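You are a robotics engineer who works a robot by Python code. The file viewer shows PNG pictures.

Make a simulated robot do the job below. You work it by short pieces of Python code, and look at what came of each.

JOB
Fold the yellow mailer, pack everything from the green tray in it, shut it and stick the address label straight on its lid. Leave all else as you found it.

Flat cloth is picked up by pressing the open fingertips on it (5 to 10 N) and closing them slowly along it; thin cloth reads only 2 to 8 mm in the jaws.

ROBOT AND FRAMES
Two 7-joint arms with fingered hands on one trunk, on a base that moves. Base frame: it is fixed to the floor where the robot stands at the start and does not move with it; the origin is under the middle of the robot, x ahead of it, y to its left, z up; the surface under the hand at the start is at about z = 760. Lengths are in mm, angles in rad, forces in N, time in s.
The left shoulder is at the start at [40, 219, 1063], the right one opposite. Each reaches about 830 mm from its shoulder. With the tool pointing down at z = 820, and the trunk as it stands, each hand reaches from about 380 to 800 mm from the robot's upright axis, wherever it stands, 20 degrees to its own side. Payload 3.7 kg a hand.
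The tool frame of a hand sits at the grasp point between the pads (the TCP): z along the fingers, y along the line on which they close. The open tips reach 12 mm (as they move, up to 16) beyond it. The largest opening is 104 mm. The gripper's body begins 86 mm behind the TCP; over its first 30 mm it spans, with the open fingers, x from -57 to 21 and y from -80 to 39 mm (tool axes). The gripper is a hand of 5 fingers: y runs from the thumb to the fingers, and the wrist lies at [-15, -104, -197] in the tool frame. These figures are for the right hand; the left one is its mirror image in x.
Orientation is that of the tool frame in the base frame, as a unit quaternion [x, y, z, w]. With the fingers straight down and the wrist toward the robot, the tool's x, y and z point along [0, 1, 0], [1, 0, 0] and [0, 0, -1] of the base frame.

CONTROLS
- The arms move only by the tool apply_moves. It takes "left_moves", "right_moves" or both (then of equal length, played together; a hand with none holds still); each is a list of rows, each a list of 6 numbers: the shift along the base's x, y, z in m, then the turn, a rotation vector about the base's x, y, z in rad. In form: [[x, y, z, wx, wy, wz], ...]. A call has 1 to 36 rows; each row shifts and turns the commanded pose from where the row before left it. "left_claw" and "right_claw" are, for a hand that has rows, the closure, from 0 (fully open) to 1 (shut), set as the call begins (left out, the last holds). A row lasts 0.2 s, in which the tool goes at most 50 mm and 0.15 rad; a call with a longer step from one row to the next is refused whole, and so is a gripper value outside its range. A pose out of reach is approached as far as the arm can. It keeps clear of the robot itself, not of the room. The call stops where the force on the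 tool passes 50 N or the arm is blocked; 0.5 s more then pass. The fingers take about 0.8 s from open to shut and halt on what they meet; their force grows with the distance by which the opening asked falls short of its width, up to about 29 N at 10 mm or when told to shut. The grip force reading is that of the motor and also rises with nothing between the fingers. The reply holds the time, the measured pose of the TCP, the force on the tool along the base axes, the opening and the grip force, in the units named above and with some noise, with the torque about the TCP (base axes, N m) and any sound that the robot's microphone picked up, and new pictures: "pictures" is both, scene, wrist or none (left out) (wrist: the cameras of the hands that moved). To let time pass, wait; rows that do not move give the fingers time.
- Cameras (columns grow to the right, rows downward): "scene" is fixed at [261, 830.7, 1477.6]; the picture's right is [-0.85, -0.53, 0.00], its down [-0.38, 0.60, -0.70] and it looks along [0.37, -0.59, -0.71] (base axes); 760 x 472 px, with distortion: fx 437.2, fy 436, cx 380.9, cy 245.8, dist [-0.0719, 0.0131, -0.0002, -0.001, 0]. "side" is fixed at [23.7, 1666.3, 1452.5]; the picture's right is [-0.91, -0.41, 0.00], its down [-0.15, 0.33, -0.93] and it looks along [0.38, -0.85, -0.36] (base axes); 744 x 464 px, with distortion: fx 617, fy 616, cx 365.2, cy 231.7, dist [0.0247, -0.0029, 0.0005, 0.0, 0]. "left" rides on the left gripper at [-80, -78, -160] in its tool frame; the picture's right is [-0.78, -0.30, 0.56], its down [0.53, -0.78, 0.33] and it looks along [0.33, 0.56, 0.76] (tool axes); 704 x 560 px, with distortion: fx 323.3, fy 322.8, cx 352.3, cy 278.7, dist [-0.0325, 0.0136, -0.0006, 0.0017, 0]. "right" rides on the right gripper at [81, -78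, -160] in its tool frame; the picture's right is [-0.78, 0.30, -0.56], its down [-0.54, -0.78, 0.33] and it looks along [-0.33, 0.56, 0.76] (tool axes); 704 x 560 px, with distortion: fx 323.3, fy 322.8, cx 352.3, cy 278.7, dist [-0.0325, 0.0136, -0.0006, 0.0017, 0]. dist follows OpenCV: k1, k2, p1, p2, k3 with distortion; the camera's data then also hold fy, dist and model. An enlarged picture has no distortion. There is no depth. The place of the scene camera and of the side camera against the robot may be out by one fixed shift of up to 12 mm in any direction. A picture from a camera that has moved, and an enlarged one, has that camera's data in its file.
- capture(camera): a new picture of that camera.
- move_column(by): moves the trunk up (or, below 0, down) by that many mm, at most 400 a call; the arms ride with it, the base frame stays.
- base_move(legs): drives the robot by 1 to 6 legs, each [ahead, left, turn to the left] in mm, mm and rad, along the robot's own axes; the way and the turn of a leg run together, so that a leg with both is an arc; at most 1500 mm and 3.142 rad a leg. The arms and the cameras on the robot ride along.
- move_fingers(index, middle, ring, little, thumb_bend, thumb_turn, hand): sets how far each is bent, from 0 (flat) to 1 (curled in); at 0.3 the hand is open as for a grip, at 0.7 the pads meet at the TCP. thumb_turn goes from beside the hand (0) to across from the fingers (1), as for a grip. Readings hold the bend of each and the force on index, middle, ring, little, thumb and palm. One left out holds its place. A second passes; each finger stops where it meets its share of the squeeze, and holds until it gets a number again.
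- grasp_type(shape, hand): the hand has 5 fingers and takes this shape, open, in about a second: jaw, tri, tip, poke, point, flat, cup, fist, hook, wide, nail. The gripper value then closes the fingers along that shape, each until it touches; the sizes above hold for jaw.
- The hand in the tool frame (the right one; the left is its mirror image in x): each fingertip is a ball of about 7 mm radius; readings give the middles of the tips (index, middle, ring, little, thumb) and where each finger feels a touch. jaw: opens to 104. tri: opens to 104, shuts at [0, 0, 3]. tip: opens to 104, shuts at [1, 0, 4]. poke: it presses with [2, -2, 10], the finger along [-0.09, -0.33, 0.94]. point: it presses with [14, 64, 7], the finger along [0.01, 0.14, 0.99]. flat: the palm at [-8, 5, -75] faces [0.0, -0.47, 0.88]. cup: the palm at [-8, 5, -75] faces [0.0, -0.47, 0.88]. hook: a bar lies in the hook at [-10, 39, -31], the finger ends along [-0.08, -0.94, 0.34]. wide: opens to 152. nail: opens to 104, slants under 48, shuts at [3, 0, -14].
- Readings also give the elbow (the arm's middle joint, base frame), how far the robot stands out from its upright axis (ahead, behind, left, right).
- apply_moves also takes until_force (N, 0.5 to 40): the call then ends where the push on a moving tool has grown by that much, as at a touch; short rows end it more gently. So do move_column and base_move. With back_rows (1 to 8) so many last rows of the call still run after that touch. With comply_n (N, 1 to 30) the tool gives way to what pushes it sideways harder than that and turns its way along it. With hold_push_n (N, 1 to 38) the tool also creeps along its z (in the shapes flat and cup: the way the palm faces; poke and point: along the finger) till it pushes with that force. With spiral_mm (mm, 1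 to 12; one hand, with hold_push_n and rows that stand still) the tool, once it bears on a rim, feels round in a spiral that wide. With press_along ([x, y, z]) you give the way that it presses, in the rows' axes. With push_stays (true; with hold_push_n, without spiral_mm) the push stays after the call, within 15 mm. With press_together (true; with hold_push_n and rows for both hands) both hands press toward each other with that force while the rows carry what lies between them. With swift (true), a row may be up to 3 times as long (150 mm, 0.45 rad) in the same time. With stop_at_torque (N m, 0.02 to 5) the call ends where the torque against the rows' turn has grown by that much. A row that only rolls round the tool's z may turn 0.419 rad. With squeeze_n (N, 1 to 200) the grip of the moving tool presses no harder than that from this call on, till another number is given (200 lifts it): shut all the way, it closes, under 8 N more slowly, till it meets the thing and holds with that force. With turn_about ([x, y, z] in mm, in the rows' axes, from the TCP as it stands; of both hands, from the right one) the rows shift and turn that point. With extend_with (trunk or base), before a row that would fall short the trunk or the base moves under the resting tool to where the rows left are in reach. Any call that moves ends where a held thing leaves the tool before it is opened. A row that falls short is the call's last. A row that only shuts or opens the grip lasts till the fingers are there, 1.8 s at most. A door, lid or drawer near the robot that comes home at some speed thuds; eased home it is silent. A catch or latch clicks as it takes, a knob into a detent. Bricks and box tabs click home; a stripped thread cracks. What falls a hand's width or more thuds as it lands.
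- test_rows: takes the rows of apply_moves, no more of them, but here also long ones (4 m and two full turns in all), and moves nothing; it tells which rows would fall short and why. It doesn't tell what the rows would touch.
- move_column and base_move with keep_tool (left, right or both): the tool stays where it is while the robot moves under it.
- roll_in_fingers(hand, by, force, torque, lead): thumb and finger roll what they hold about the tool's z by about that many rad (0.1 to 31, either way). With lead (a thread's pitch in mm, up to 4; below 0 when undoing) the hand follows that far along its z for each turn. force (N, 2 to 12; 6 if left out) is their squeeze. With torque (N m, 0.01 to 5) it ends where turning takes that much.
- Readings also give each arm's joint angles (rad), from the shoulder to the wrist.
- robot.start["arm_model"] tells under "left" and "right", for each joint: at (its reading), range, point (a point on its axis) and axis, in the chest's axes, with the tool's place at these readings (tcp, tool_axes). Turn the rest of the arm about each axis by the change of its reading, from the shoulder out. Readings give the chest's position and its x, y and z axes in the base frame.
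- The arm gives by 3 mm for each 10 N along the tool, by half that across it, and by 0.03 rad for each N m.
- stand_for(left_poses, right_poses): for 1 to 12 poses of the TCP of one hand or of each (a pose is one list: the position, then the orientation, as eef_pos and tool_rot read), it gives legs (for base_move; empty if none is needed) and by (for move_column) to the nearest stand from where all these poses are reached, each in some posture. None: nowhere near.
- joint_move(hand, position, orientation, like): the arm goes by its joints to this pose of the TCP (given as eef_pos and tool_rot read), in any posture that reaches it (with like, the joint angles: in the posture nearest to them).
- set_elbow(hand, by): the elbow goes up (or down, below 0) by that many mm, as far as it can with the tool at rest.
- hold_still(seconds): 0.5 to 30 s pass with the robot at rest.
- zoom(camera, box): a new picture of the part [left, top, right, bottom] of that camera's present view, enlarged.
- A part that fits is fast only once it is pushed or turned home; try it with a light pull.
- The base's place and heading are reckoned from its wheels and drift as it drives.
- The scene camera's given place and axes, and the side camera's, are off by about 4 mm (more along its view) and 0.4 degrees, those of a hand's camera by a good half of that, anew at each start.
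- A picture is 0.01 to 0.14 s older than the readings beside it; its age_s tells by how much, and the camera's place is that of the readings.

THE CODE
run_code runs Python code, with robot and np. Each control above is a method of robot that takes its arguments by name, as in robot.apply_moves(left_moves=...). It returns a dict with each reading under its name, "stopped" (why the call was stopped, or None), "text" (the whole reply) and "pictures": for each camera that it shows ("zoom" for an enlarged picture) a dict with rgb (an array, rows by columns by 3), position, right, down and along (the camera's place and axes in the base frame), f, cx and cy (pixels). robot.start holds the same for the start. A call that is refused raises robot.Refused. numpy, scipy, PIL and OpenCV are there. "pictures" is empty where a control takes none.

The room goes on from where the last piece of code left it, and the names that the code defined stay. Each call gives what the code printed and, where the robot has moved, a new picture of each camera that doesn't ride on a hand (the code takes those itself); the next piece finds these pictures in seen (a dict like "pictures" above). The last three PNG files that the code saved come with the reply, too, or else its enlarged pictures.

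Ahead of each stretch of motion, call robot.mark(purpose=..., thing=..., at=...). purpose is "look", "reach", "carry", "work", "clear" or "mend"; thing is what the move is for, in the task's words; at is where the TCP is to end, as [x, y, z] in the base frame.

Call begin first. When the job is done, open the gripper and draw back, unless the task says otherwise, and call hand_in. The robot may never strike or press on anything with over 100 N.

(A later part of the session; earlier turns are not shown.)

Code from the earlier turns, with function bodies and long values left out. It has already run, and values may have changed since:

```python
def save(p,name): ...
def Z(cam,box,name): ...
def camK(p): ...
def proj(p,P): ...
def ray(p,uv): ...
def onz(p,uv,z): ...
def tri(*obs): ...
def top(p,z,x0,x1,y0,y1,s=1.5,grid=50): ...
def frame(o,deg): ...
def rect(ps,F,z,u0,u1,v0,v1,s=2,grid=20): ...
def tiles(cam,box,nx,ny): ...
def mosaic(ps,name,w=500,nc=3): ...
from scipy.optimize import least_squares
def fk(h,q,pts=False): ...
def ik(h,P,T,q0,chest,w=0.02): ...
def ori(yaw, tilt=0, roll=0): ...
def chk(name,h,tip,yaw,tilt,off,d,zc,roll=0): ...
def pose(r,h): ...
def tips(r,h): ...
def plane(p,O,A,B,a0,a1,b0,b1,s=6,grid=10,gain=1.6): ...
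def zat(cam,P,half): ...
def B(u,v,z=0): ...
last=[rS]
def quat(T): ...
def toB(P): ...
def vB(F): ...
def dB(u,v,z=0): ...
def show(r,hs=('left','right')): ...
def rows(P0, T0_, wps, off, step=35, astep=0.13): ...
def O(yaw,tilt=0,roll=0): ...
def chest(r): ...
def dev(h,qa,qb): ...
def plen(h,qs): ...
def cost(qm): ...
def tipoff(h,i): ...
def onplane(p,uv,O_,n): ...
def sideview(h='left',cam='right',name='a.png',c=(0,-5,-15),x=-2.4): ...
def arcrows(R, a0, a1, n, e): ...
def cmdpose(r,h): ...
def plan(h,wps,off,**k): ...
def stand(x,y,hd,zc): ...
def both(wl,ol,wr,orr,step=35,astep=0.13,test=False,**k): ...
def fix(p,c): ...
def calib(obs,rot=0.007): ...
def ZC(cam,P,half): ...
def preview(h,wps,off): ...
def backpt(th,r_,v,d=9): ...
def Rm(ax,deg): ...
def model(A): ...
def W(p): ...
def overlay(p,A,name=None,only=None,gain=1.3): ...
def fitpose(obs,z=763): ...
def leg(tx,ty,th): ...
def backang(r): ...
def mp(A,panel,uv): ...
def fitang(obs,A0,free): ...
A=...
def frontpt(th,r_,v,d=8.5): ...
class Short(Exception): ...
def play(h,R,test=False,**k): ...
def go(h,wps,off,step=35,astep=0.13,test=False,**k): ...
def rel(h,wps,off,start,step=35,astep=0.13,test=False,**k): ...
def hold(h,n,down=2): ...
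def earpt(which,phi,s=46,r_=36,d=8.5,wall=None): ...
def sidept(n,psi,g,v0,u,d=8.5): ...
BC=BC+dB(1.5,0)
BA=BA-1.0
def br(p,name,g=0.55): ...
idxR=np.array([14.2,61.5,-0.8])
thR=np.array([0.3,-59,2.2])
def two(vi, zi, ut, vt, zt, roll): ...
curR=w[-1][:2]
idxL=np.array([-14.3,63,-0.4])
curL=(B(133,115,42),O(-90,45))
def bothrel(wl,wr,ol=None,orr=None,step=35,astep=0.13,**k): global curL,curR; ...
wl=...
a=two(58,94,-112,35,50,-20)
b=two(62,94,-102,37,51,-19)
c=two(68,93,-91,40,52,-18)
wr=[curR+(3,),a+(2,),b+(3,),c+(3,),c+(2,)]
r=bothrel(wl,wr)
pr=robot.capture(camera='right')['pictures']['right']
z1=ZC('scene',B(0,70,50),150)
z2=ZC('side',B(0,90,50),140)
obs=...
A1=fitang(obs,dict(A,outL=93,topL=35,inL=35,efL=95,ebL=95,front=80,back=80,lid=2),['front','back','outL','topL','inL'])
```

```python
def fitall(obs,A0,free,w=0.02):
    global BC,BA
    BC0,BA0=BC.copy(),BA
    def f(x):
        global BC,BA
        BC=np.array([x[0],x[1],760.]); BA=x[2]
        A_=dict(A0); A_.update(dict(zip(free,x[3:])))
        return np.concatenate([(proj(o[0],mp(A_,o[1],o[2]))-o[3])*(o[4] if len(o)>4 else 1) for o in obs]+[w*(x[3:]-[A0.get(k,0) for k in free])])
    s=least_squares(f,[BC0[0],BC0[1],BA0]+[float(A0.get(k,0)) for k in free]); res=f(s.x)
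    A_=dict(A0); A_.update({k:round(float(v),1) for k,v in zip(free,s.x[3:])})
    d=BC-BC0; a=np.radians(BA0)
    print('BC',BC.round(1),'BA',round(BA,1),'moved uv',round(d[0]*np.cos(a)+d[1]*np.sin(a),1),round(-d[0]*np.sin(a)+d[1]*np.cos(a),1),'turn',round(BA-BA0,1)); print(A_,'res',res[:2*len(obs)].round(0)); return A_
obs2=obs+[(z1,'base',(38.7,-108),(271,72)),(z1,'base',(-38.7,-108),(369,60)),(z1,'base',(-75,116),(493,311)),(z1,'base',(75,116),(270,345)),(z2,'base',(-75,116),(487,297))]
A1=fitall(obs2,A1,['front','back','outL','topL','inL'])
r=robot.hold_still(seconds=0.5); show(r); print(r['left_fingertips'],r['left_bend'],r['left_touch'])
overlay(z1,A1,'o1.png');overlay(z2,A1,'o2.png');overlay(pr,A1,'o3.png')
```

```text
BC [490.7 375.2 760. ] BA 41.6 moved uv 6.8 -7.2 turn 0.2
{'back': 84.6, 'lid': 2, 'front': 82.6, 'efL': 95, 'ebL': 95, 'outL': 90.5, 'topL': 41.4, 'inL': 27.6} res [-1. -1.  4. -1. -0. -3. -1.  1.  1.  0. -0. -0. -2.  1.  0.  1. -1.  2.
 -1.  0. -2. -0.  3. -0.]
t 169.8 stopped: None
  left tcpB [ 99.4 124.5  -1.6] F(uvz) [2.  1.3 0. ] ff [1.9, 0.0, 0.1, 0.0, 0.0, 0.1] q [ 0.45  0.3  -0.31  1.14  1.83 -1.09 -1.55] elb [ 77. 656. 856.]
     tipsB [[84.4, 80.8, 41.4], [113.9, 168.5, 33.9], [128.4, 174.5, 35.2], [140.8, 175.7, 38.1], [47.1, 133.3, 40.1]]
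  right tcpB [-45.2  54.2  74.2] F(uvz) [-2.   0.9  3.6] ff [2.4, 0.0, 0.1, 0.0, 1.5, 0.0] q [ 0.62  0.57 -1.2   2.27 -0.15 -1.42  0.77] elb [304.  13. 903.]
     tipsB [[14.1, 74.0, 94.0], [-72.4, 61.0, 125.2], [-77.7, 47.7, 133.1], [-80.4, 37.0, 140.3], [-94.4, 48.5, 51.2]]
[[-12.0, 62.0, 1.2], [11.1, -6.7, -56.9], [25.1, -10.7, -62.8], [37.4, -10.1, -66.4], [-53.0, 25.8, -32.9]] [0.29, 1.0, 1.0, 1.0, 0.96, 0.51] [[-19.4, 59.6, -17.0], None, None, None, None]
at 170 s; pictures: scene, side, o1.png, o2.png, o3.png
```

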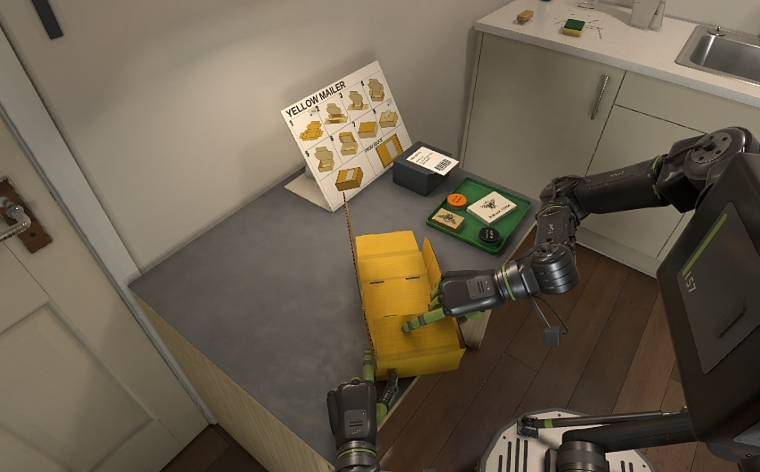

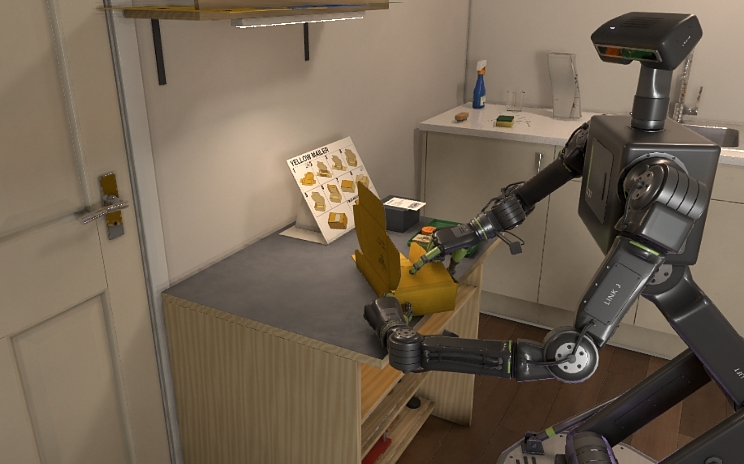

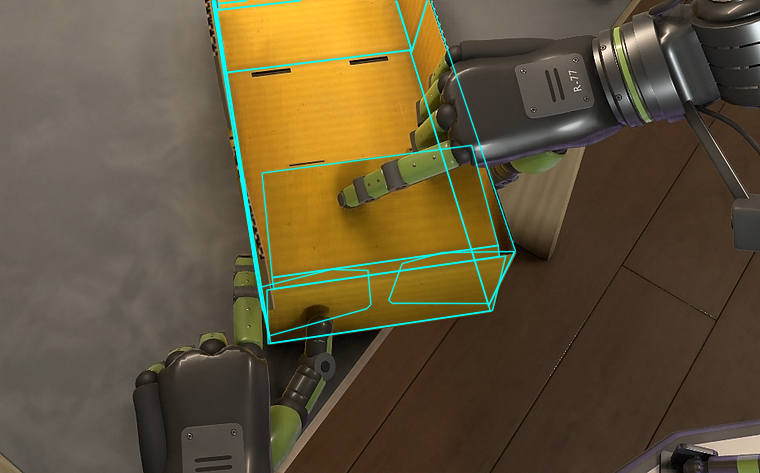

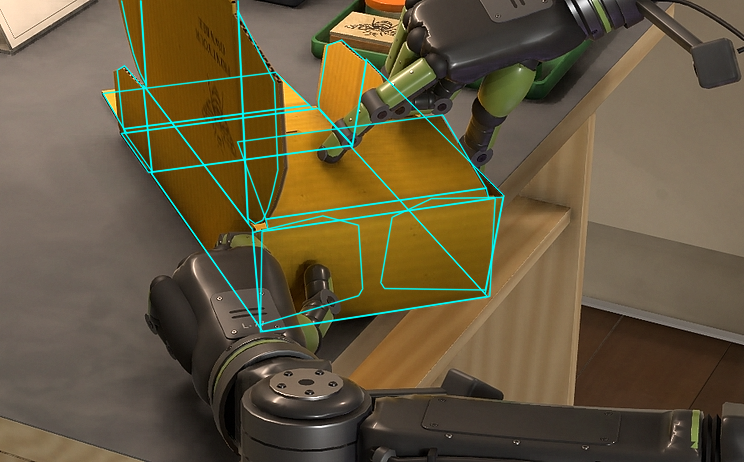

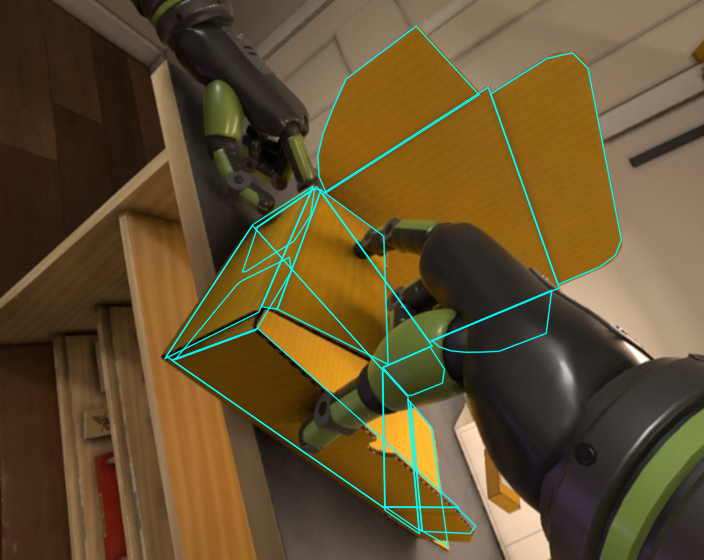

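```python
A.update(A1)
thC=np.array([4.5,-39.5,-11.])
def cpt(cur,off,pt): return toB(cur[0]+cur[1]@(pt-off))
print('thumb contact cmd',cpt(curR,idxR,thC).round(1),'idx cmd',toB(curR[0]).round(1),'L cmd',toB(curL[0]).round(1))
def twoC(vi,zi,uc,yaw,tilt,roll):
    T=O(yaw,tilt,roll); d=vB(T@(idxR-thC)); w=(B(uc+d[0],vi,zi),T); print('idx u',round(uc+d[0],1),'thumb',cpt(w,idxR,thR).round(0)); return w
uc=cpt(curR,idxR,thC)[0]+7.5
l0=toB(curL[0]); l1=(B(l0[0]-4.5,l0[1]-8,42),O(-92,45))
wl=[l1+(3,),l1+(3,),l1+(3,),l1+(3,),l1+(2,)]
wr=[twoC(74,92,uc,1,21,-17)+(3,),twoC(69,80,uc,2,16,-12)+(3,),twoC(67,61,uc-1,4,9,-5)+(3,),twoC(74,42,uc-3,6,3,3)+(3,)]; wr.append(wr[-1][:2]+(2,))
robot.mark(purpose='work',thing='left inner wall of the yellow mailer',at=[float(x) for x in B(-35,55,40)])
r=bothrel(wl,wr); print(r['left_touch'],r['right_touch'],r['left_bend'])
pr=robot.capture(camera='right')['pictures']['right']; br(pr,'r.png',0.7)
z1=ZC('scene',B(0,70,50),150); br(z1,'z1.png',0.7)
z2=ZC('side',B(0,90,50),140); br(z2,'z2.png',0.7)
```

```text
thumb contact cmd [-84.4  57.5  69.3] idx cmd [13.2 75.1 93. ] L cmd [82.5 80.9 41. ]
idx u 20.7 thumb [-90.  45.  52.]
idx u 22.5 thumb [-92.  44.  48.]
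idx u 22.5 thumb [-95.  43.  40.]
idx u 19.9 thumb [-98.  48.  32.]
rows 14 14
t 173.3 stopped: stopped in row 14 (right hand): the held thing left the tool; the commanded pose is now the measured one
  left tcpB [ 93.1 116.9  -2.4] F(uvz) [ 1.   1.1 -0.2] ff [0.8, 0.0, 0.0, 0.0, 1.4, 0.1] q [ 0.42  0.3  -0.33  1.2   1.84 -1.02 -1.53] elb [ 69. 652. 853.]
     tipsB [[78.4, 74.1, 40.8], [106.4, 161.4, 33.0], [120.7, 167.8, 34.3], [133.1, 169.3, 37.2], [51.3, 121.8, 36.1]]
  right tcpB [-37.9  51.4  36.2] F(uvz) [ 0.3 -2.2  0.7] ff [2.8, 0.0, 0.0, 0.1, 0.0, 0.1] q [ 0.7   0.62 -1.03  2.06  0.54 -1.23  0.7 ] elb [322.   2. 928.]
     tipsB [[23.2, 70.5, 40.4], [-46.2, 37.8, 92.2], [-48.6, 22.2, 96.1], [-48.8, 9.5, 99.7], [-91.3, 52.7, 30.9]]
  # left joints allow a turn about the tool's z of: [1.92, -0.698]
  # right joints allow a turn about the tool's z of: [1.047, -3.665]
  # stopped in row 14 (right hand): the held thing left the tool; the commanded pose is now the measured one
left mean [1.9 1.3 0.1]
right mean [-0.7 -0.9  3.1]
[[-21.3, 50.9, -41.0], None, None, None, [-42.3, 31.0, -20.6]] [[16.9, 68.3, 4.7], None, None, None, None] [0.29, 1.0, 1.0, 1.0, 0.92, 0.62]
at 173 s; pictures: scene, side, r.png, z1.png, z2.png
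```

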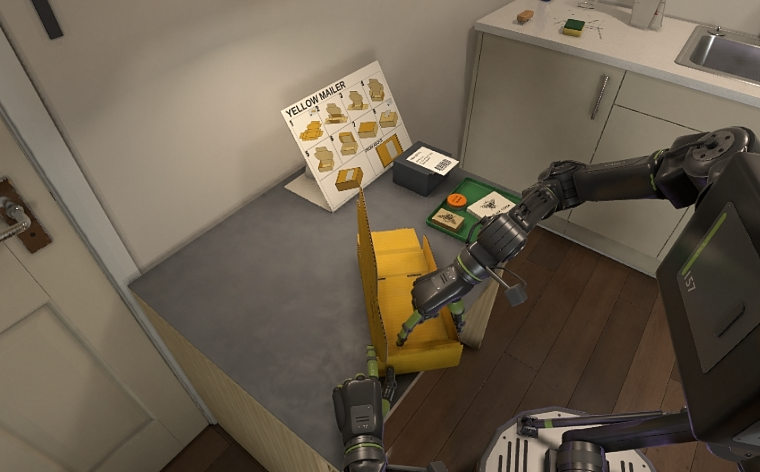

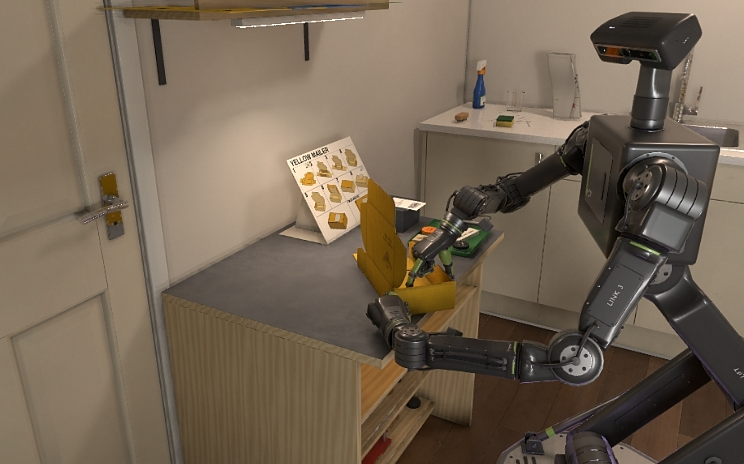

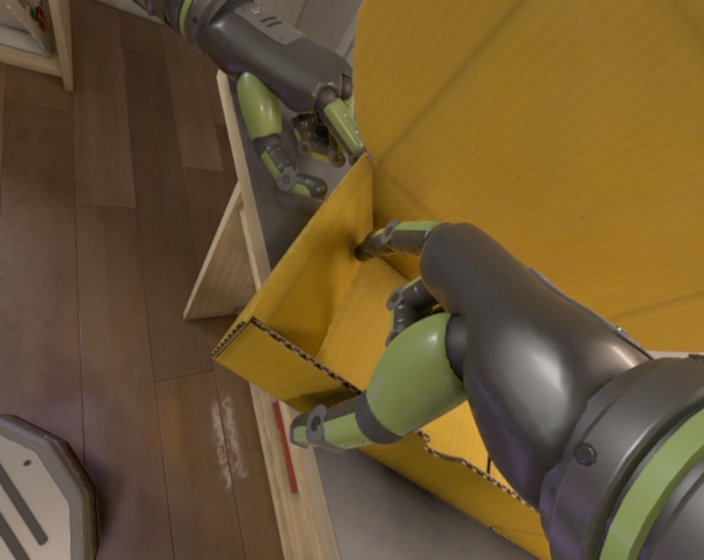

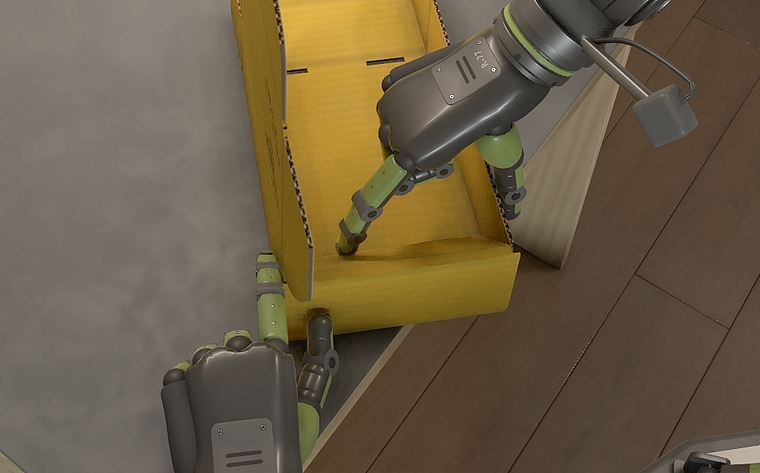

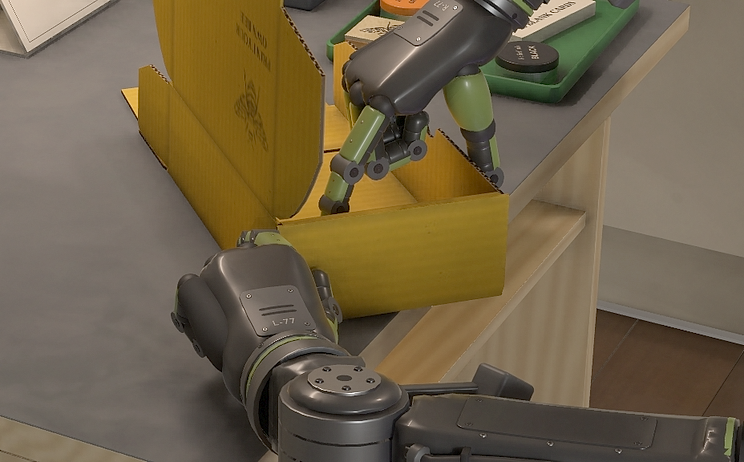

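```python
z3=robot.zoom(camera='right',box=[200,130,440,400])['pictures']['zoom']; br(z3,'z3.png',0.6)
obs=[(z1,'base',(-38.7,-108),(386,62)),(z1,'base',(-75,116),(508,309)),(z1,'outL',(-75,182),(520,253)),(z2,'base',(-75,116),(502,294)),(z2,'outL',(-75,182),(509,193)),(z2,'outL',(75,182),(277,222)),
     (pr,'base',(-75,116),(213,355)),(pr,'front',(-140.5,111.5),(252,320)),(pr,'inL',(-68,254),(315,357),0.5)]
A1=fitall(obs,dict(A,topL=75,inL=65,back=90,front=88,efL=90,ebL=90),['front','outL','inL'])
overlay(z1,A1,'o1.png');overlay(z3,A1,'o3.png'); show(r); print(r['left_fingertips'],r['right_fingertips'])
```

```text
BC [493.1 367.4 760. ] BA 40.9 moved uv -3.4 -7.5 turn -0.7
{'back': 90, 'lid': 2, 'front': 89.4, 'efL': 90, 'ebL': 90, 'outL': 91.0, 'topL': 75, 'inL': 63.0} res [-1.  1. -3.  2. -2.  1.  1.  1. -1.  3. -3.  6. -2. -0.  2.  2. -5. 15.]
t 173.3 stopped: stopped in row 14 (right hand): the held thing left the tool; the commanded pose is now the measured one
  left tcpB [ 95.  125.6  -2.4] F(uvz) [ 1.   1.1 -0.2] ff [0.8, 0.0, 0.0, 0.0, 1.4, 0.1] q [ 0.42  0.3  -0.33  1.2   1.84 -1.02 -1.53] elb [ 69. 652. 853.]
     tipsB [[80.8, 82.5, 40.8], [107.6, 170.3, 33.0], [121.9, 176.8, 34.3], [134.2, 178.5, 37.2], [53.1, 130.0, 36.1]]
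  right tcpB [-35.3  58.4  36.2] F(uvz) [ 0.4 -2.2  0.7] ff [2.8, 0.0, 0.0, 0.1, 0.0, 0.1] q [ 0.7   0.62 -1.03  2.06  0.54 -1.23  0.7 ] elb [322.   2. 928.]
     tipsB [[25.6, 78.3, 40.4], [-43.4, 44.7, 92.2], [-45.6, 29.1, 96.1], [-45.6, 16.4, 99.7], [-88.7, 59.1, 30.9]]
  # left joints allow a turn about the tool's z of: [1.92, -0.698]
  # right joints allow a turn about the tool's z of: [1.047, -3.665]
  # stopped in row 14 (right hand): the held thing left the tool; the commanded pose is now the measured one
[[-12.8, 61.3, 0.4], [11.1, -6.7, -56.9], [25.1, -10.7, -62.8], [37.4, -10.1, -66.4], [-42.1, 25.2, -29.2]] [[13.6, 62.7, 0.4], [-9.7, -6.0, -57.1], [-24.8, -9.5, -62.1], [-37.2, -10.6, -66.4], [5.9, -53.3, 2.3]]
at 173 s; pictures: z3.png, o1.png, o3.png
```

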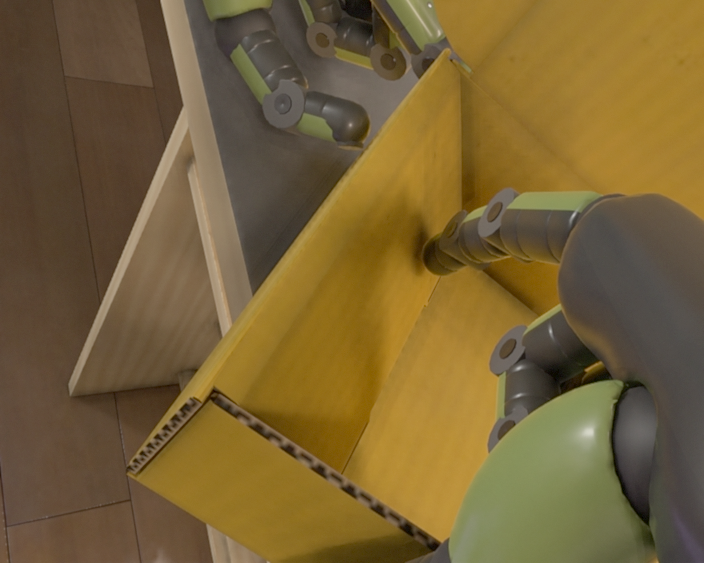

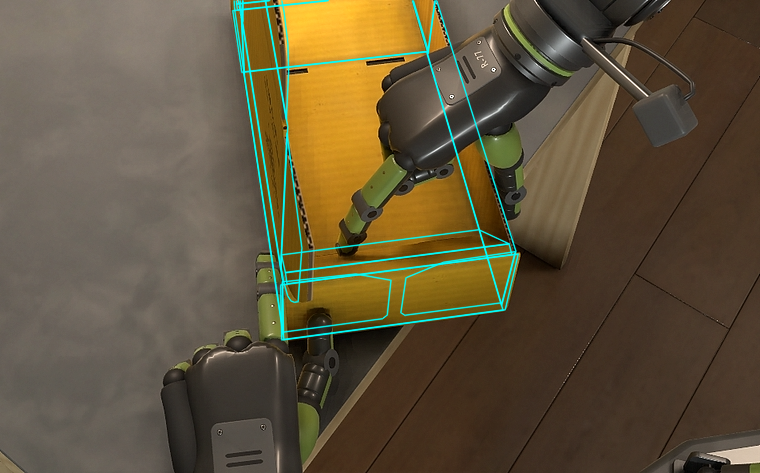

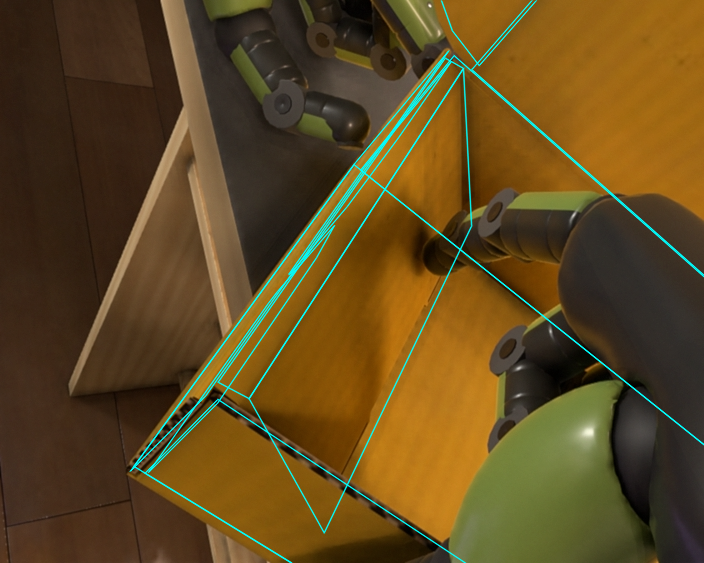

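```python
A.update(A1)
def cur_from(r,h,off):
    P,T=cmdpose(r,h); return (P+T@off,T)
P,T=pose(r,'right'); curR=(P+T@idxR,T); P,T=pose(r,'left'); curL=(P+T@idxL,T); print(toB(curR[0]),toB(curL[0]))
wr=[(B(25,87,32),O(8,1,8),3),(B(24,98,25),O(10,0,12),3),(B(24,106,23),O(10,0,14),3),(B(24,106,23),O(10,0,14),3)]
preview('right',wr,idxR)
r=rel('right',wr,idxR,curR); curR=wr[-1][:2]; show(r); print(vB(r['right_mean force']),vB(r['left_mean force']),r['left_touch'],r['right_touch'])
z3=robot.zoom(camera='right',box=[200,130,440,400])['pictures']['zoom']; br(z3,'z3.png',0.6)
z1=ZC('scene',B(0,70,50),150); br(z1,'z1.png',0.7)
z2=ZC('side',B(0,90,50),140); br(z2,'z2.png',0.7)
```

```text
[24.28308468 78.70566672 41.59610051] [79.26371079 81.96553103 42.56946654]
  pv [[26.0, 87.0, 31.0], [-38.0, 46.0, 83.0], [-40.0, 30.0, 86.0], [-39.0, 18.0, 89.0], [-88.0, 64.0, 26.0]]
  pv [[25.0, 98.0, 24.0], [-36.0, 52.0, 75.0], [-37.0, 36.0, 77.0], [-36.0, 23.0, 78.0], [-88.0, 71.0, 20.0]]
  pv [[25.0, 106.0, 22.0], [-36.0, 58.0, 72.0], [-37.0, 42.0, 73.0], [-36.0, 29.0, 74.0], [-88.0, 79.0, 18.0]]
  pv [[25.0, 106.0, 22.0], [-36.0, 58.0, 72.0], [-37.0, 42.0, 73.0], [-36.0, 29.0, 74.0], [-88.0, 79.0, 18.0]]
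t 174.1 stopped: stopped in row 2 (left hand): the held thing left the tool; the commanded pose is now the measured one
  right tcpB [-35.2  59.   36.7] F(uvz) [-0.2 -2.9  0.8] ff [3.0, 0.0, 0.0, 0.0, 0.1, 0.1] q [ 0.7   0.63 -1.03  2.06  0.55 -1.22  0.7 ] elb [321.  -0. 927.]
     tipsB [[25.7, 79.0, 41.0], [-43.1, 44.7, 92.6], [-45.3, 29.0, 96.4], [-45.3, 16.3, 99.8], [-90.4, 59.5, 32.3]]
  # right joints allow a turn about the tool's z of: [1.047, -3.665]
  # stopped in row 2 (left hand): the held thing left the tool; the commanded pose is now the measured one
Traceback (most recent call last):
  File "code85", line 8, in <module>
    r=rel('right',wr,idxR,curR); curR=wr[-1][:2]; show(r); print(vB(r['right_mean force']),vB(r['left_mean force']),r['left_touch'],r['right_touch'])
  File "code61", line 13, in rel
    def rel(h,wps,off,start,step=35,astep=0.13,test=False,**k): return play(h,rows(start[0]-start[1]@off,start[1],wps,off,step=step,astep=astep),test,**k)
                                                                       ~~~~^^^^^^^^^^^^^^^^^^^^^^^^^^^^^^^^^^^^^^^^^^^^^^^^^^^^^^^^^^^^^^^^^^^^^^^^^^^^^^^
  File "code61", line 10, in play
    if 'out of reach' in r['text'] or (r['stopped'] and 'until_force' not in k): raise Short('ended early')
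                                                                                 ^^^^^^^^^^^^^^^^^^^^^^^^^^
Short: ended early
at 174 s; pictures: scene, side
```

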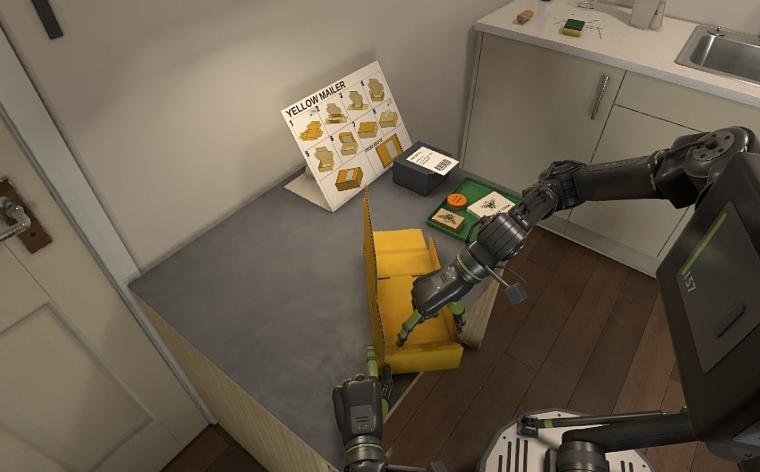

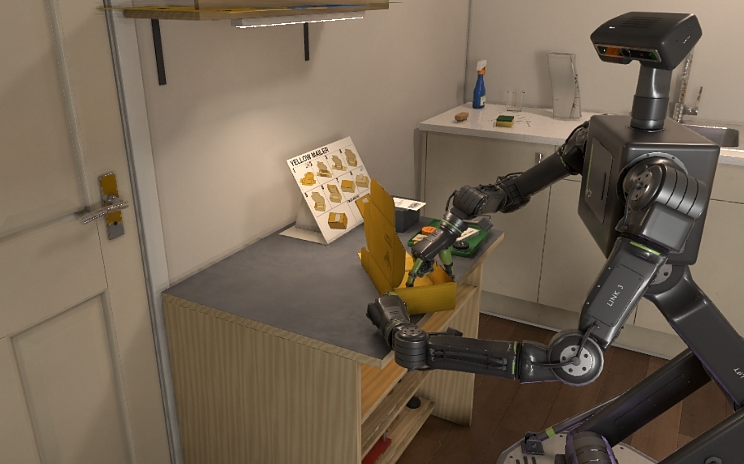

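```python
r=last[0]; show(r); print(r['left_fingertips'],r['left_bend'],r['left_touch'],r['right_touch'])
pr=robot.capture(camera='right')['pictures']['right']
z3=robot.zoom(camera='right',box=[200,130,440,400])['pictures']['zoom']; br(z3,'z3.png',0.6)
z1=ZC('scene',B(0,40,50),150); br(z1,'z1.png',0.7)
z2=ZC('side',B(0,90,50),140); br(z2,'z2.png',0.7)
```

```text
t 174.1 stopped: stopped in row 2 (left hand): the held thing left the tool; the commanded pose is now the measured one
  left tcpB [ 93.7 126.   -4.4] F(uvz) [ 0.7  2.8 -0.7] ff [1.1, 0.0, 0.1, 0.1, 3.0, 0.1] q [ 0.42  0.3  -0.33  1.2   1.84 -1.02 -1.54] elb [ 71. 653. 855.]
     tipsB [[79.6, 82.9, 38.8], [106.3, 170.7, 31.0], [120.5, 177.3, 32.3], [132.8, 179.0, 35.2], [55.1, 128.7, 36.0]]
  right tcpB [-35.2  59.   36.7] F(uvz) [-0.2 -2.9  0.8] ff [3.0, 0.0, 0.0, 0.0, 0.1, 0.1] q [ 0.7   0.63 -1.03  2.06  0.55 -1.22  0.7 ] elb [321.  -0. 927.]
     tipsB [[25.7, 79.0, 41.0], [-43.1, 44.7, 92.6], [-45.3, 29.0, 96.4], [-45.3, 16.3, 99.8], [-90.4, 59.5, 32.3]]
  # right joints allow a turn about the tool's z of: [1.047, -3.665]
  # stopped in row 2 (left hand): the held thing left the tool; the commanded pose is now the measured one
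[[-12.8, 61.3, 0.4], [11.1, -6.7, -56.9], [25.1, -10.7, -62.8], [37.4, -10.1, -66.4], [-38.7, 27.6, -29.5]] [0.29, 1.0, 1.0, 1.0, 0.97, 0.68] [[-19.9, 53.0, -38.5], None, None, None, [-38.4, 33.9, -20.1]] [[16.6, 68.2, 5.7], None, None, None, None]
at 174 s; pictures: z3.png, z1.png, z2.png
```

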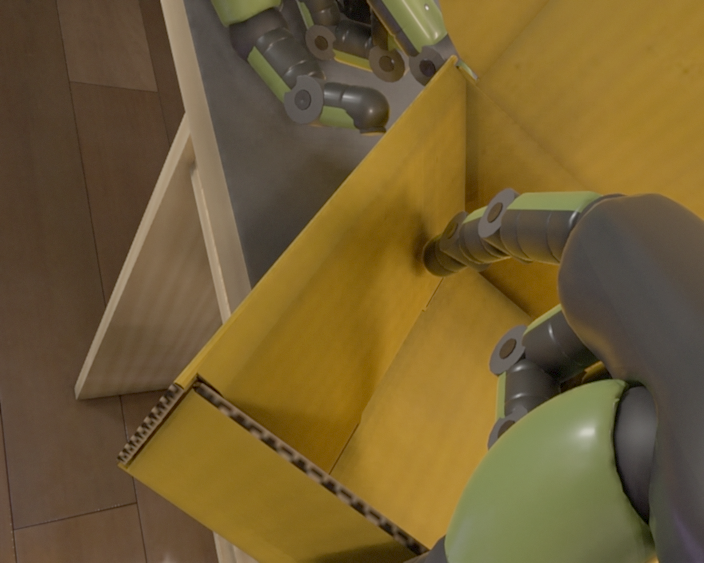

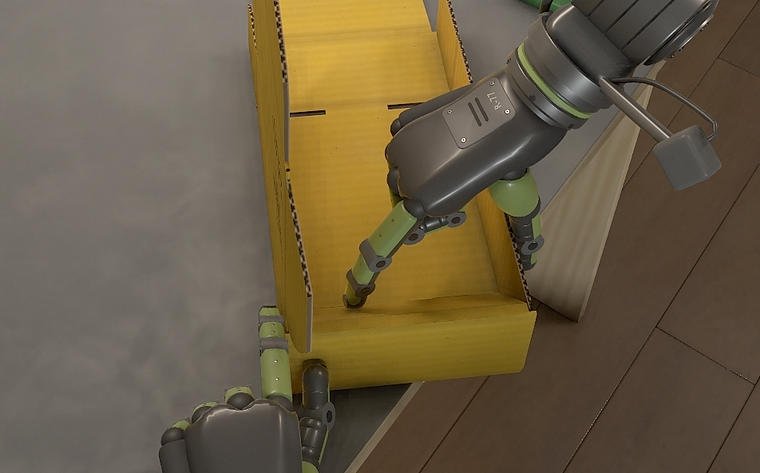

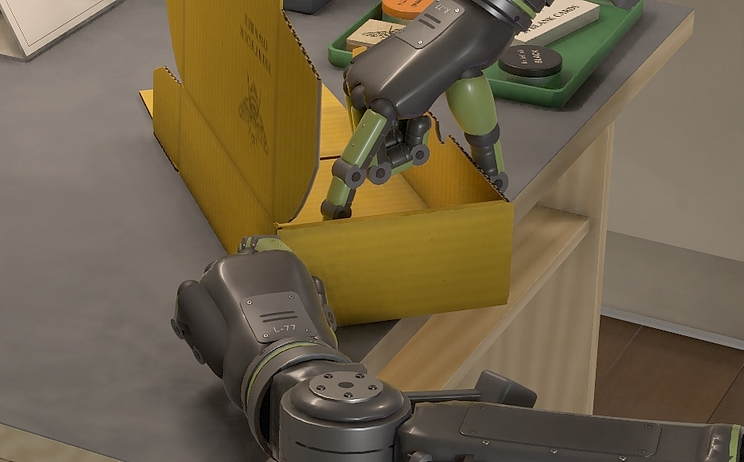

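```python
r=robot.move_fingers(hand='left',thumb_bend=0.87,thumb_turn=0.3); show(r); print(r['left_fingertips'],r['left_bend'])
z1=ZC('scene',B(0,40,50),150); br(z1,'z1.png',0.7)
```

```text
t 175.3 stopped: None
  left tcpB [ 95.4 124.6  -3.6] F(uvz) [-0.2  0.1  0.4] ff [0.1, 0.1, 0.0, 0.0, 0.0, 0.0] q [ 0.42  0.3  -0.34  1.21  1.83 -1.01 -1.53] elb [ 72. 653. 852.]
     tipsB [[80.3, 81.3, 40.5], [107.8, 169.2, 31.8], [122.0, 175.8, 33.2], [134.4, 177.6, 36.1], [30.6, 135.3, 47.8]]
  right tcpB [-36.   59.9  37.8] F(uvz) [-0.4 -0.   0.7] ff [2.0, 0.0, 0.1, 0.0, 0.2, 0.1] q [ 0.7   0.63 -1.03  2.06  0.55 -1.22  0.7 ] elb [321.  -0. 927.]
     tipsB [[25.5, 79.9, 42.9], [-44.0, 45.4, 93.6], [-46.1, 29.7, 97.4], [-46.0, 17.0, 100.8], [-91.3, 60.2, 33.3]]
[[-13.9, 62.1, -0.2], [11.1, -6.7, -56.9], [25.1, -10.7, -62.8], [37.4, -10.1, -66.4], [-65.1, 30.1, -42.5]] [0.29, 1.0, 1.0, 1.0, 0.98, 0.29]
at 175 s; pictures: scene, side, z1.png
```

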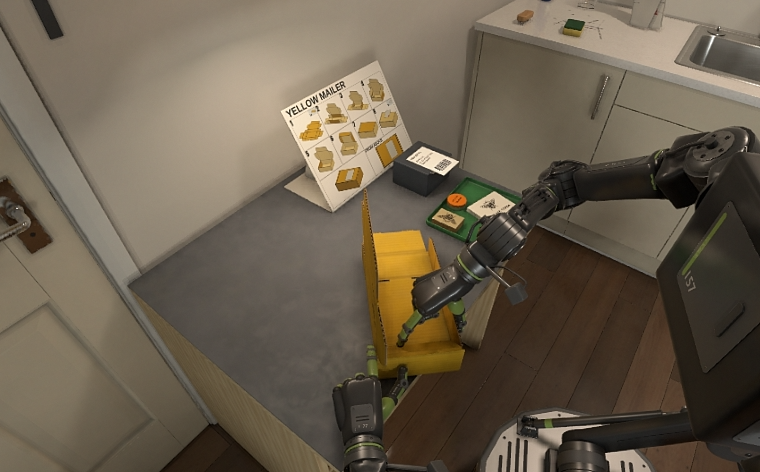

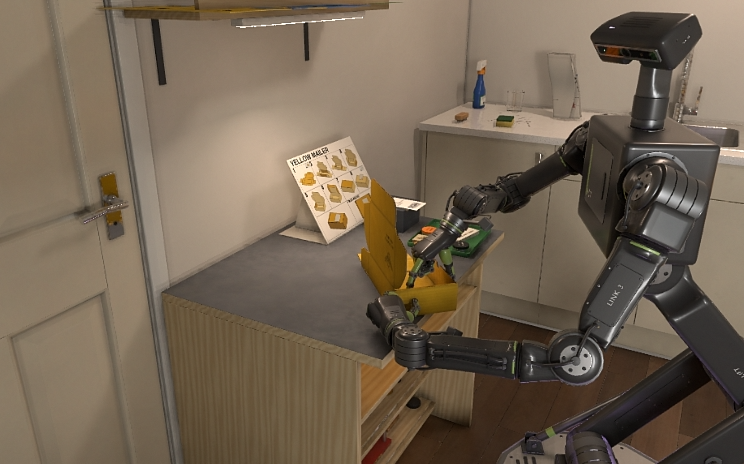

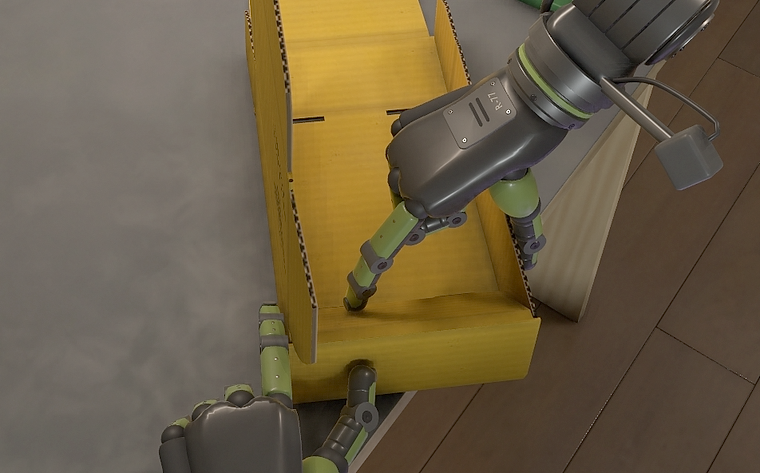

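```python
P,T=pose(r,'right'); curR=(P+T@idxR,T); P,T=pose(r,'left'); curL=(P+T@idxL,T)
wr=[(B(26,92,32),O(7,1,8),3),(B(26,105,25),O(8,0,12),3),(B(26,114,23),O(8,0,14),3),(B(26,114,23),O(8,0,14),3)]
try:
    r=rel('right',wr,idxR,curR); curR=wr[-1][:2]
except Short as e: print(e); r=last[0]
show(r); print(r['left_touch'],r['right_touch'],r['left_fingertips'],r['right_fingertips'])
z3=robot.zoom(camera='right',box=[200,130,440,400])['pictures']['zoom']; br(z3,'z3.png',0.6)
z1=ZC('scene',B(0,70,50),150); br(z1,'z1.png',0.7)
z2=ZC('side',B(0,90,50),140); br(z2,'z2.png',0.7)
```

```text
t 177.8 stopped: None
  right tcpB [-33.6  86.1  23.9] F(uvz) [ -8.3 -14.1  14.6] ff [10.3, 0.0, 0.0, 0.1, 13.0, 0.1] q [ 0.67  0.59 -1.    1.97  0.71 -1.13  0.66] elb [319.  10. 917.]
     tipsB [[28.2, 102.6, 27.2], [-37.4, 62.6, 77.0], [-39.0, 46.4, 78.3], [-38.5, 33.3, 79.5], [-89.0, 83.8, 23.5]]
  # right joints allow a turn about the tool's z of: [1.222, -3.316]
t 177.8 stopped: None
  left tcpB [ 95.8 128.2  -2.2] F(uvz) [ 6.7  8.6 -0.3] ff [3.2, 0.1, 0.0, 0.0, 7.3, 0.0] q [ 0.42  0.3  -0.32  1.18  1.85 -1.04 -1.55] elb [ 74. 653. 856.]
     tipsB [[82.4, 84.3, 41.8], [108.9, 173.0, 32.8], [123.1, 179.5, 34.0], [135.5, 181.1, 36.9], [30.6, 141.2, 48.9]]
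  right tcpB [-33.6  86.1  23.9] F(uvz) [ -8.3 -14.1  14.6] ff [10.3, 0.0, 0.0, 0.1, 13.0, 0.1] q [ 0.67  0.59 -1.    1.97  0.71 -1.13  0.66] elb [319.  10. 917.]
     tipsB [[28.2, 102.6, 27.2], [-37.4, 62.6, 77.0], [-39.0, 46.4, 78.3], [-38.5, 33.3, 79.5], [-89.0, 83.8, 23.5]]
  # right joints allow a turn about the tool's z of: [1.222, -3.316]
[[-20.1, 47.2, -45.9], None, None, None, [-71.6, 33.7, -35.2]] [[12.6, 68.4, 4.6], None, None, None, [2.1, -41.3, -47.9]] [[-11.9, 62.4, 0.9], [11.1, -6.7, -56.9], [25.1, -10.7, -62.8], [37.4, -10.1, -66.4], [-65.9, 28.9, -43.1]] [[9.2, 63.4, -0.4], [-9.7, -6.0, -57.1], [-24.8, -9.5, -62.1], [-37.2, -10.6, -66.4], [4.3, -55.2, 0.8]]
at 178 s; pictures: scene, side, z3.png, z1.png, z2.png
```

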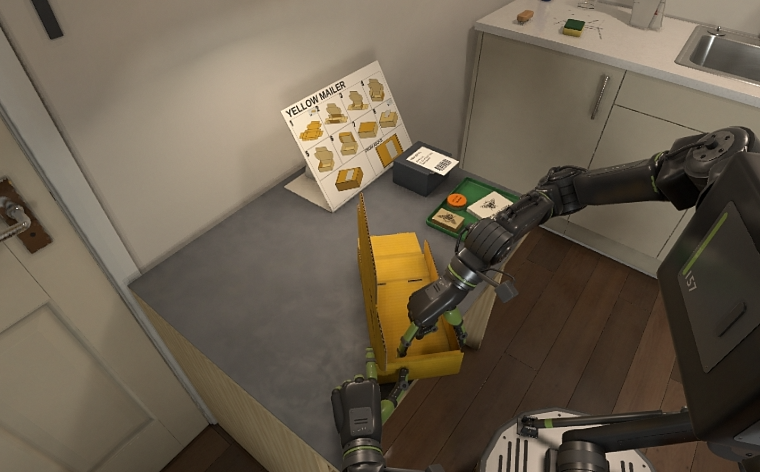

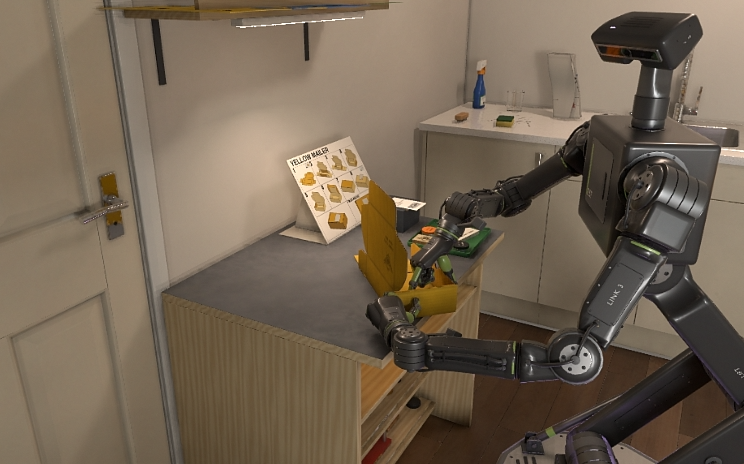

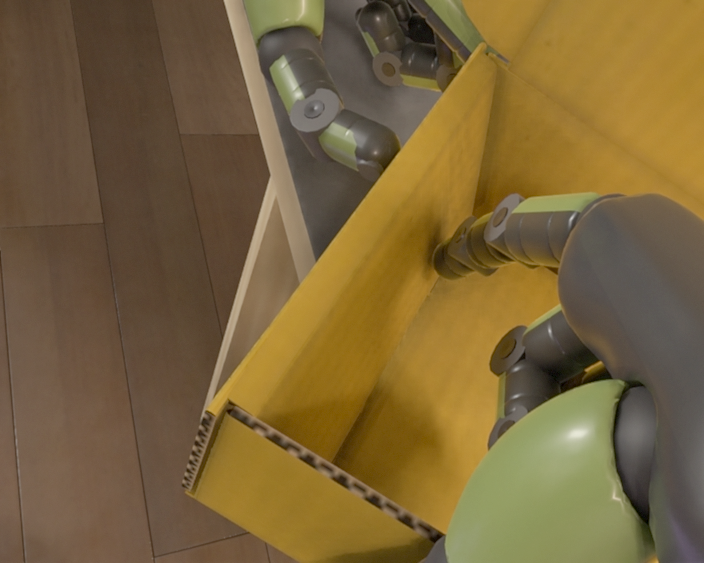

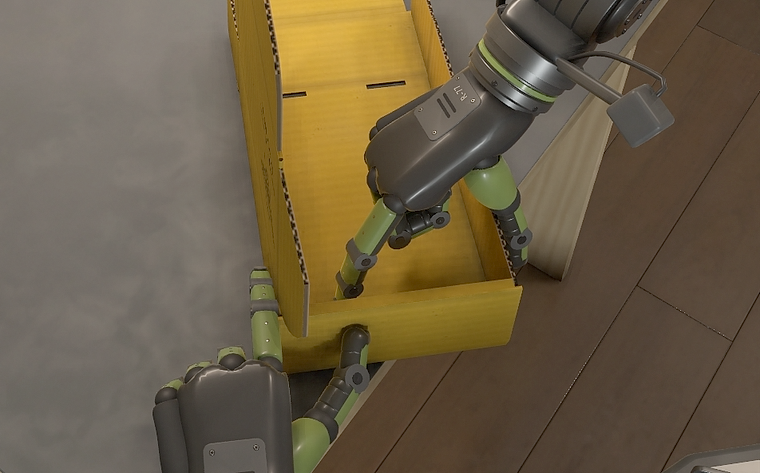

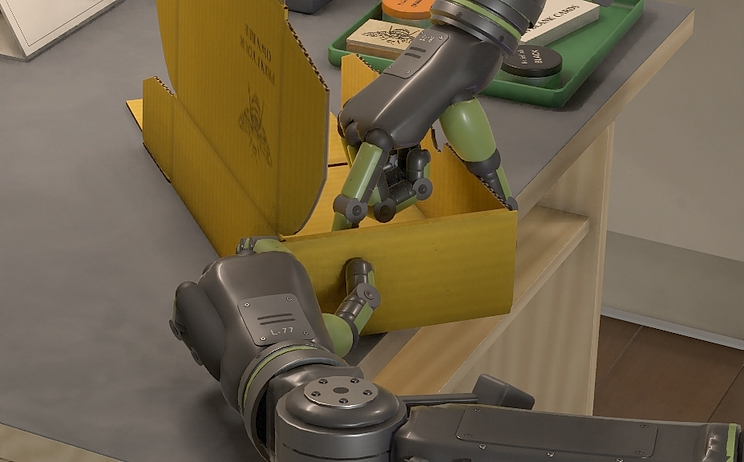

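```python
wr=[(B(24,116,28),O(8,0,14),2),(B(24,123,30),O(8,0,14),4),(B(24,123,30),O(8,0,14),3)]
try:
    r=rel('right',wr,idxR,curR); curR=wr[-1][:2]
except Short as e: print(e); r=last[0]
show(r); print(r['left_touch'],r['right_touch'],r['left_fingertips'],r['right_fingertips'])
z3=robot.zoom(camera='right',box=[200,130,440,400])['pictures']['zoom']; br(z3,'z3.png',0.6)
z1=ZC('scene',B(0,70,50),150); br(z1,'z1.png',0.7)
z2=ZC('side',B(0,90,50),140); br(z2,'z2.png',0.7)
```

```text
t 179.7 stopped: None
  right tcpB [-33.6  93.8  25.8] F(uvz) [ -5.2 -14.7   4.6] ff [12.4, 0.0, 0.0, 0.0, 4.1, 0.0] q [ 0.67  0.57 -1.01  1.98  0.68 -1.16  0.69] elb [319.  15. 917.]
     tipsB [[27.4, 107.3, 28.0], [-37.6, 70.5, 79.0], [-39.4, 54.4, 80.4], [-39.1, 41.3, 81.7], [-90.0, 92.4, 24.5]]
  # right joints allow a turn about the tool's z of: [2.269, -3.491]
t 179.7 stopped: None
  left tcpB [ 95.4 131.   -2.7] F(uvz) [ 4.1 12.2 -0.7] ff [1.1, 0.1, 0.0, 0.1, 12.0, 0.0] q [ 0.43  0.3  -0.32  1.17  1.86 -1.05 -1.56] elb [ 72. 656. 857.]
     tipsB [[81.4, 88.1, 40.0], [108.9, 176.0, 32.0], [123.3, 182.3, 33.1], [135.7, 183.9, 36.0], [28.9, 146.2, 48.0]]
  right tcpB [-33.6  93.8  25.8] F(uvz) [ -5.2 -14.7   4.6] ff [12.4, 0.0, 0.0, 0.0, 4.1, 0.0] q [ 0.67  0.57 -1.01  1.98  0.68 -1.16  0.69] elb [319.  15. 917.]
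     tipsB [[27.4, 107.3, 28.0], [-37.6, 70.5, 79.0], [-39.4, 54.4, 80.4], [-39.1, 41.3, 81.7], [-90.0, 92.4, 24.5]]
  # right joints allow a turn about the tool's z of: [2.269, -3.491]
[[-19.7, 59.0, -16.6], None, None, None, [-74.7, 31.4, -36.1]] [[10.1, 67.4, 5.2], None, None, None, [2.9, -40.7, -45.2]] [[-12.1, 61.0, 1.7], [11.1, -6.7, -56.9], [25.1, -10.7, -62.8], [37.4, -10.1, -66.4], [-67.4, 28.0, -43.5]] [[7.1, 62.1, 0.0], [-9.7, -6.0, -57.1], [-24.8, -9.5, -62.1], [-37.2, -10.6, -66.4], [4.4, -56.2, 1.9]]
at 180 s; pictures: scene, side, z3.png, z1.png, z2.png
```

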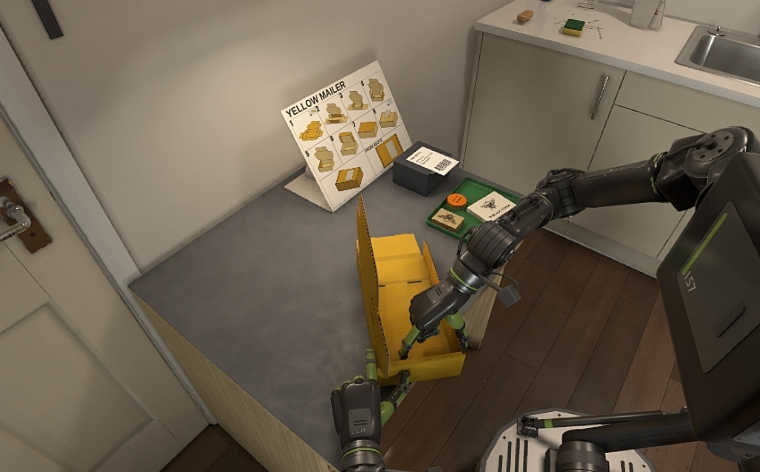

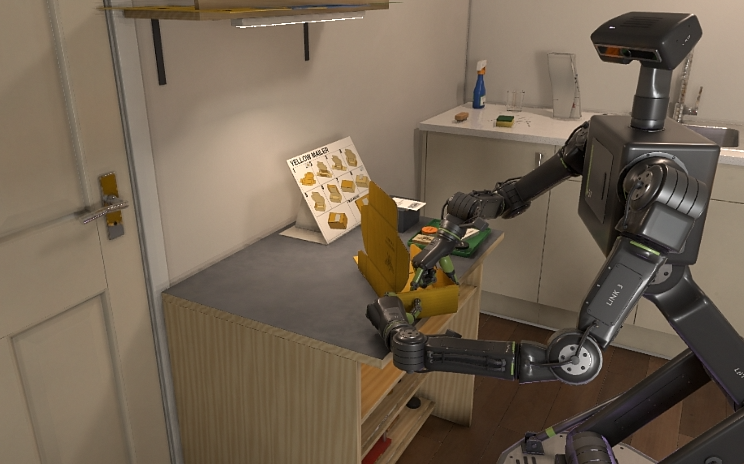

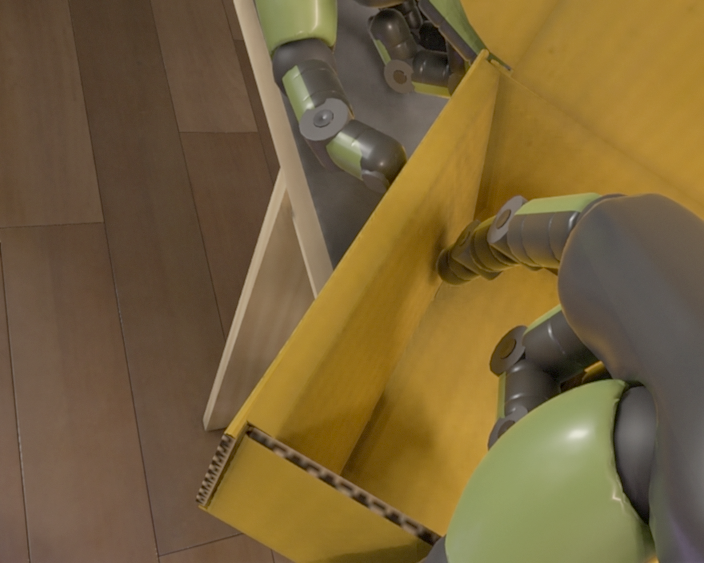

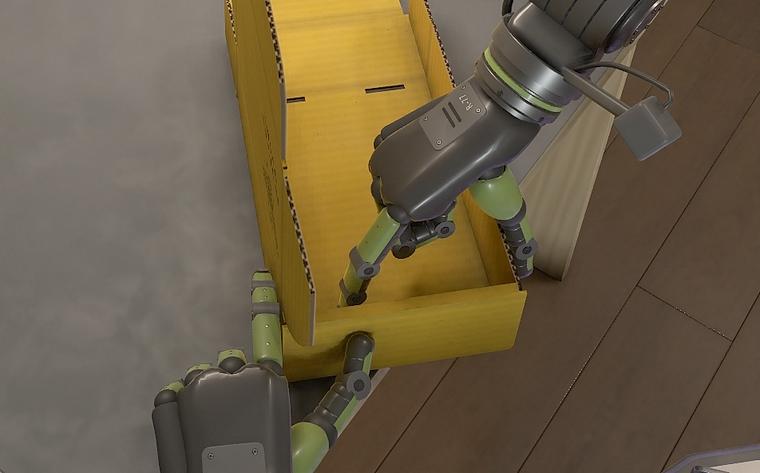

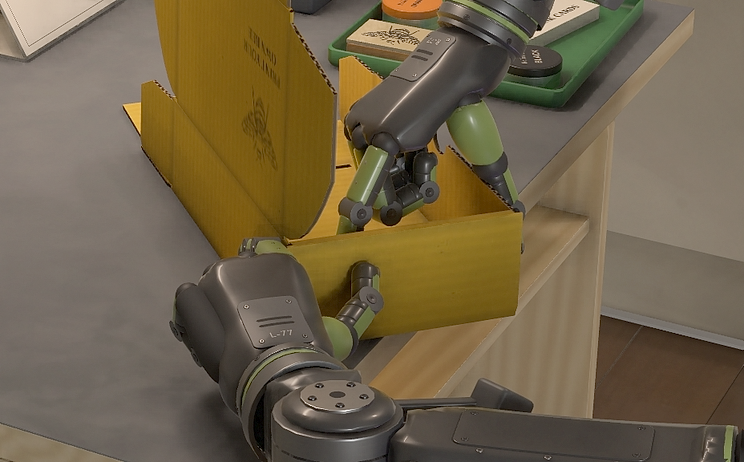

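```python
z4=robot.zoom(camera='right',box=[270,230,390,380])['pictures']['zoom']; br(z4,'z4.png',0.55)
z5=robot.zoom(camera='right',box=[215,300,325,410])['pictures']['zoom']; br(z5,'z5.png',0.55)
pl=robot.capture(camera='left')['pictures']['left']; br(pl,'l.png',0.7)
```

```text
at 180 s; pictures: z4.png, z5.png, l.png
```

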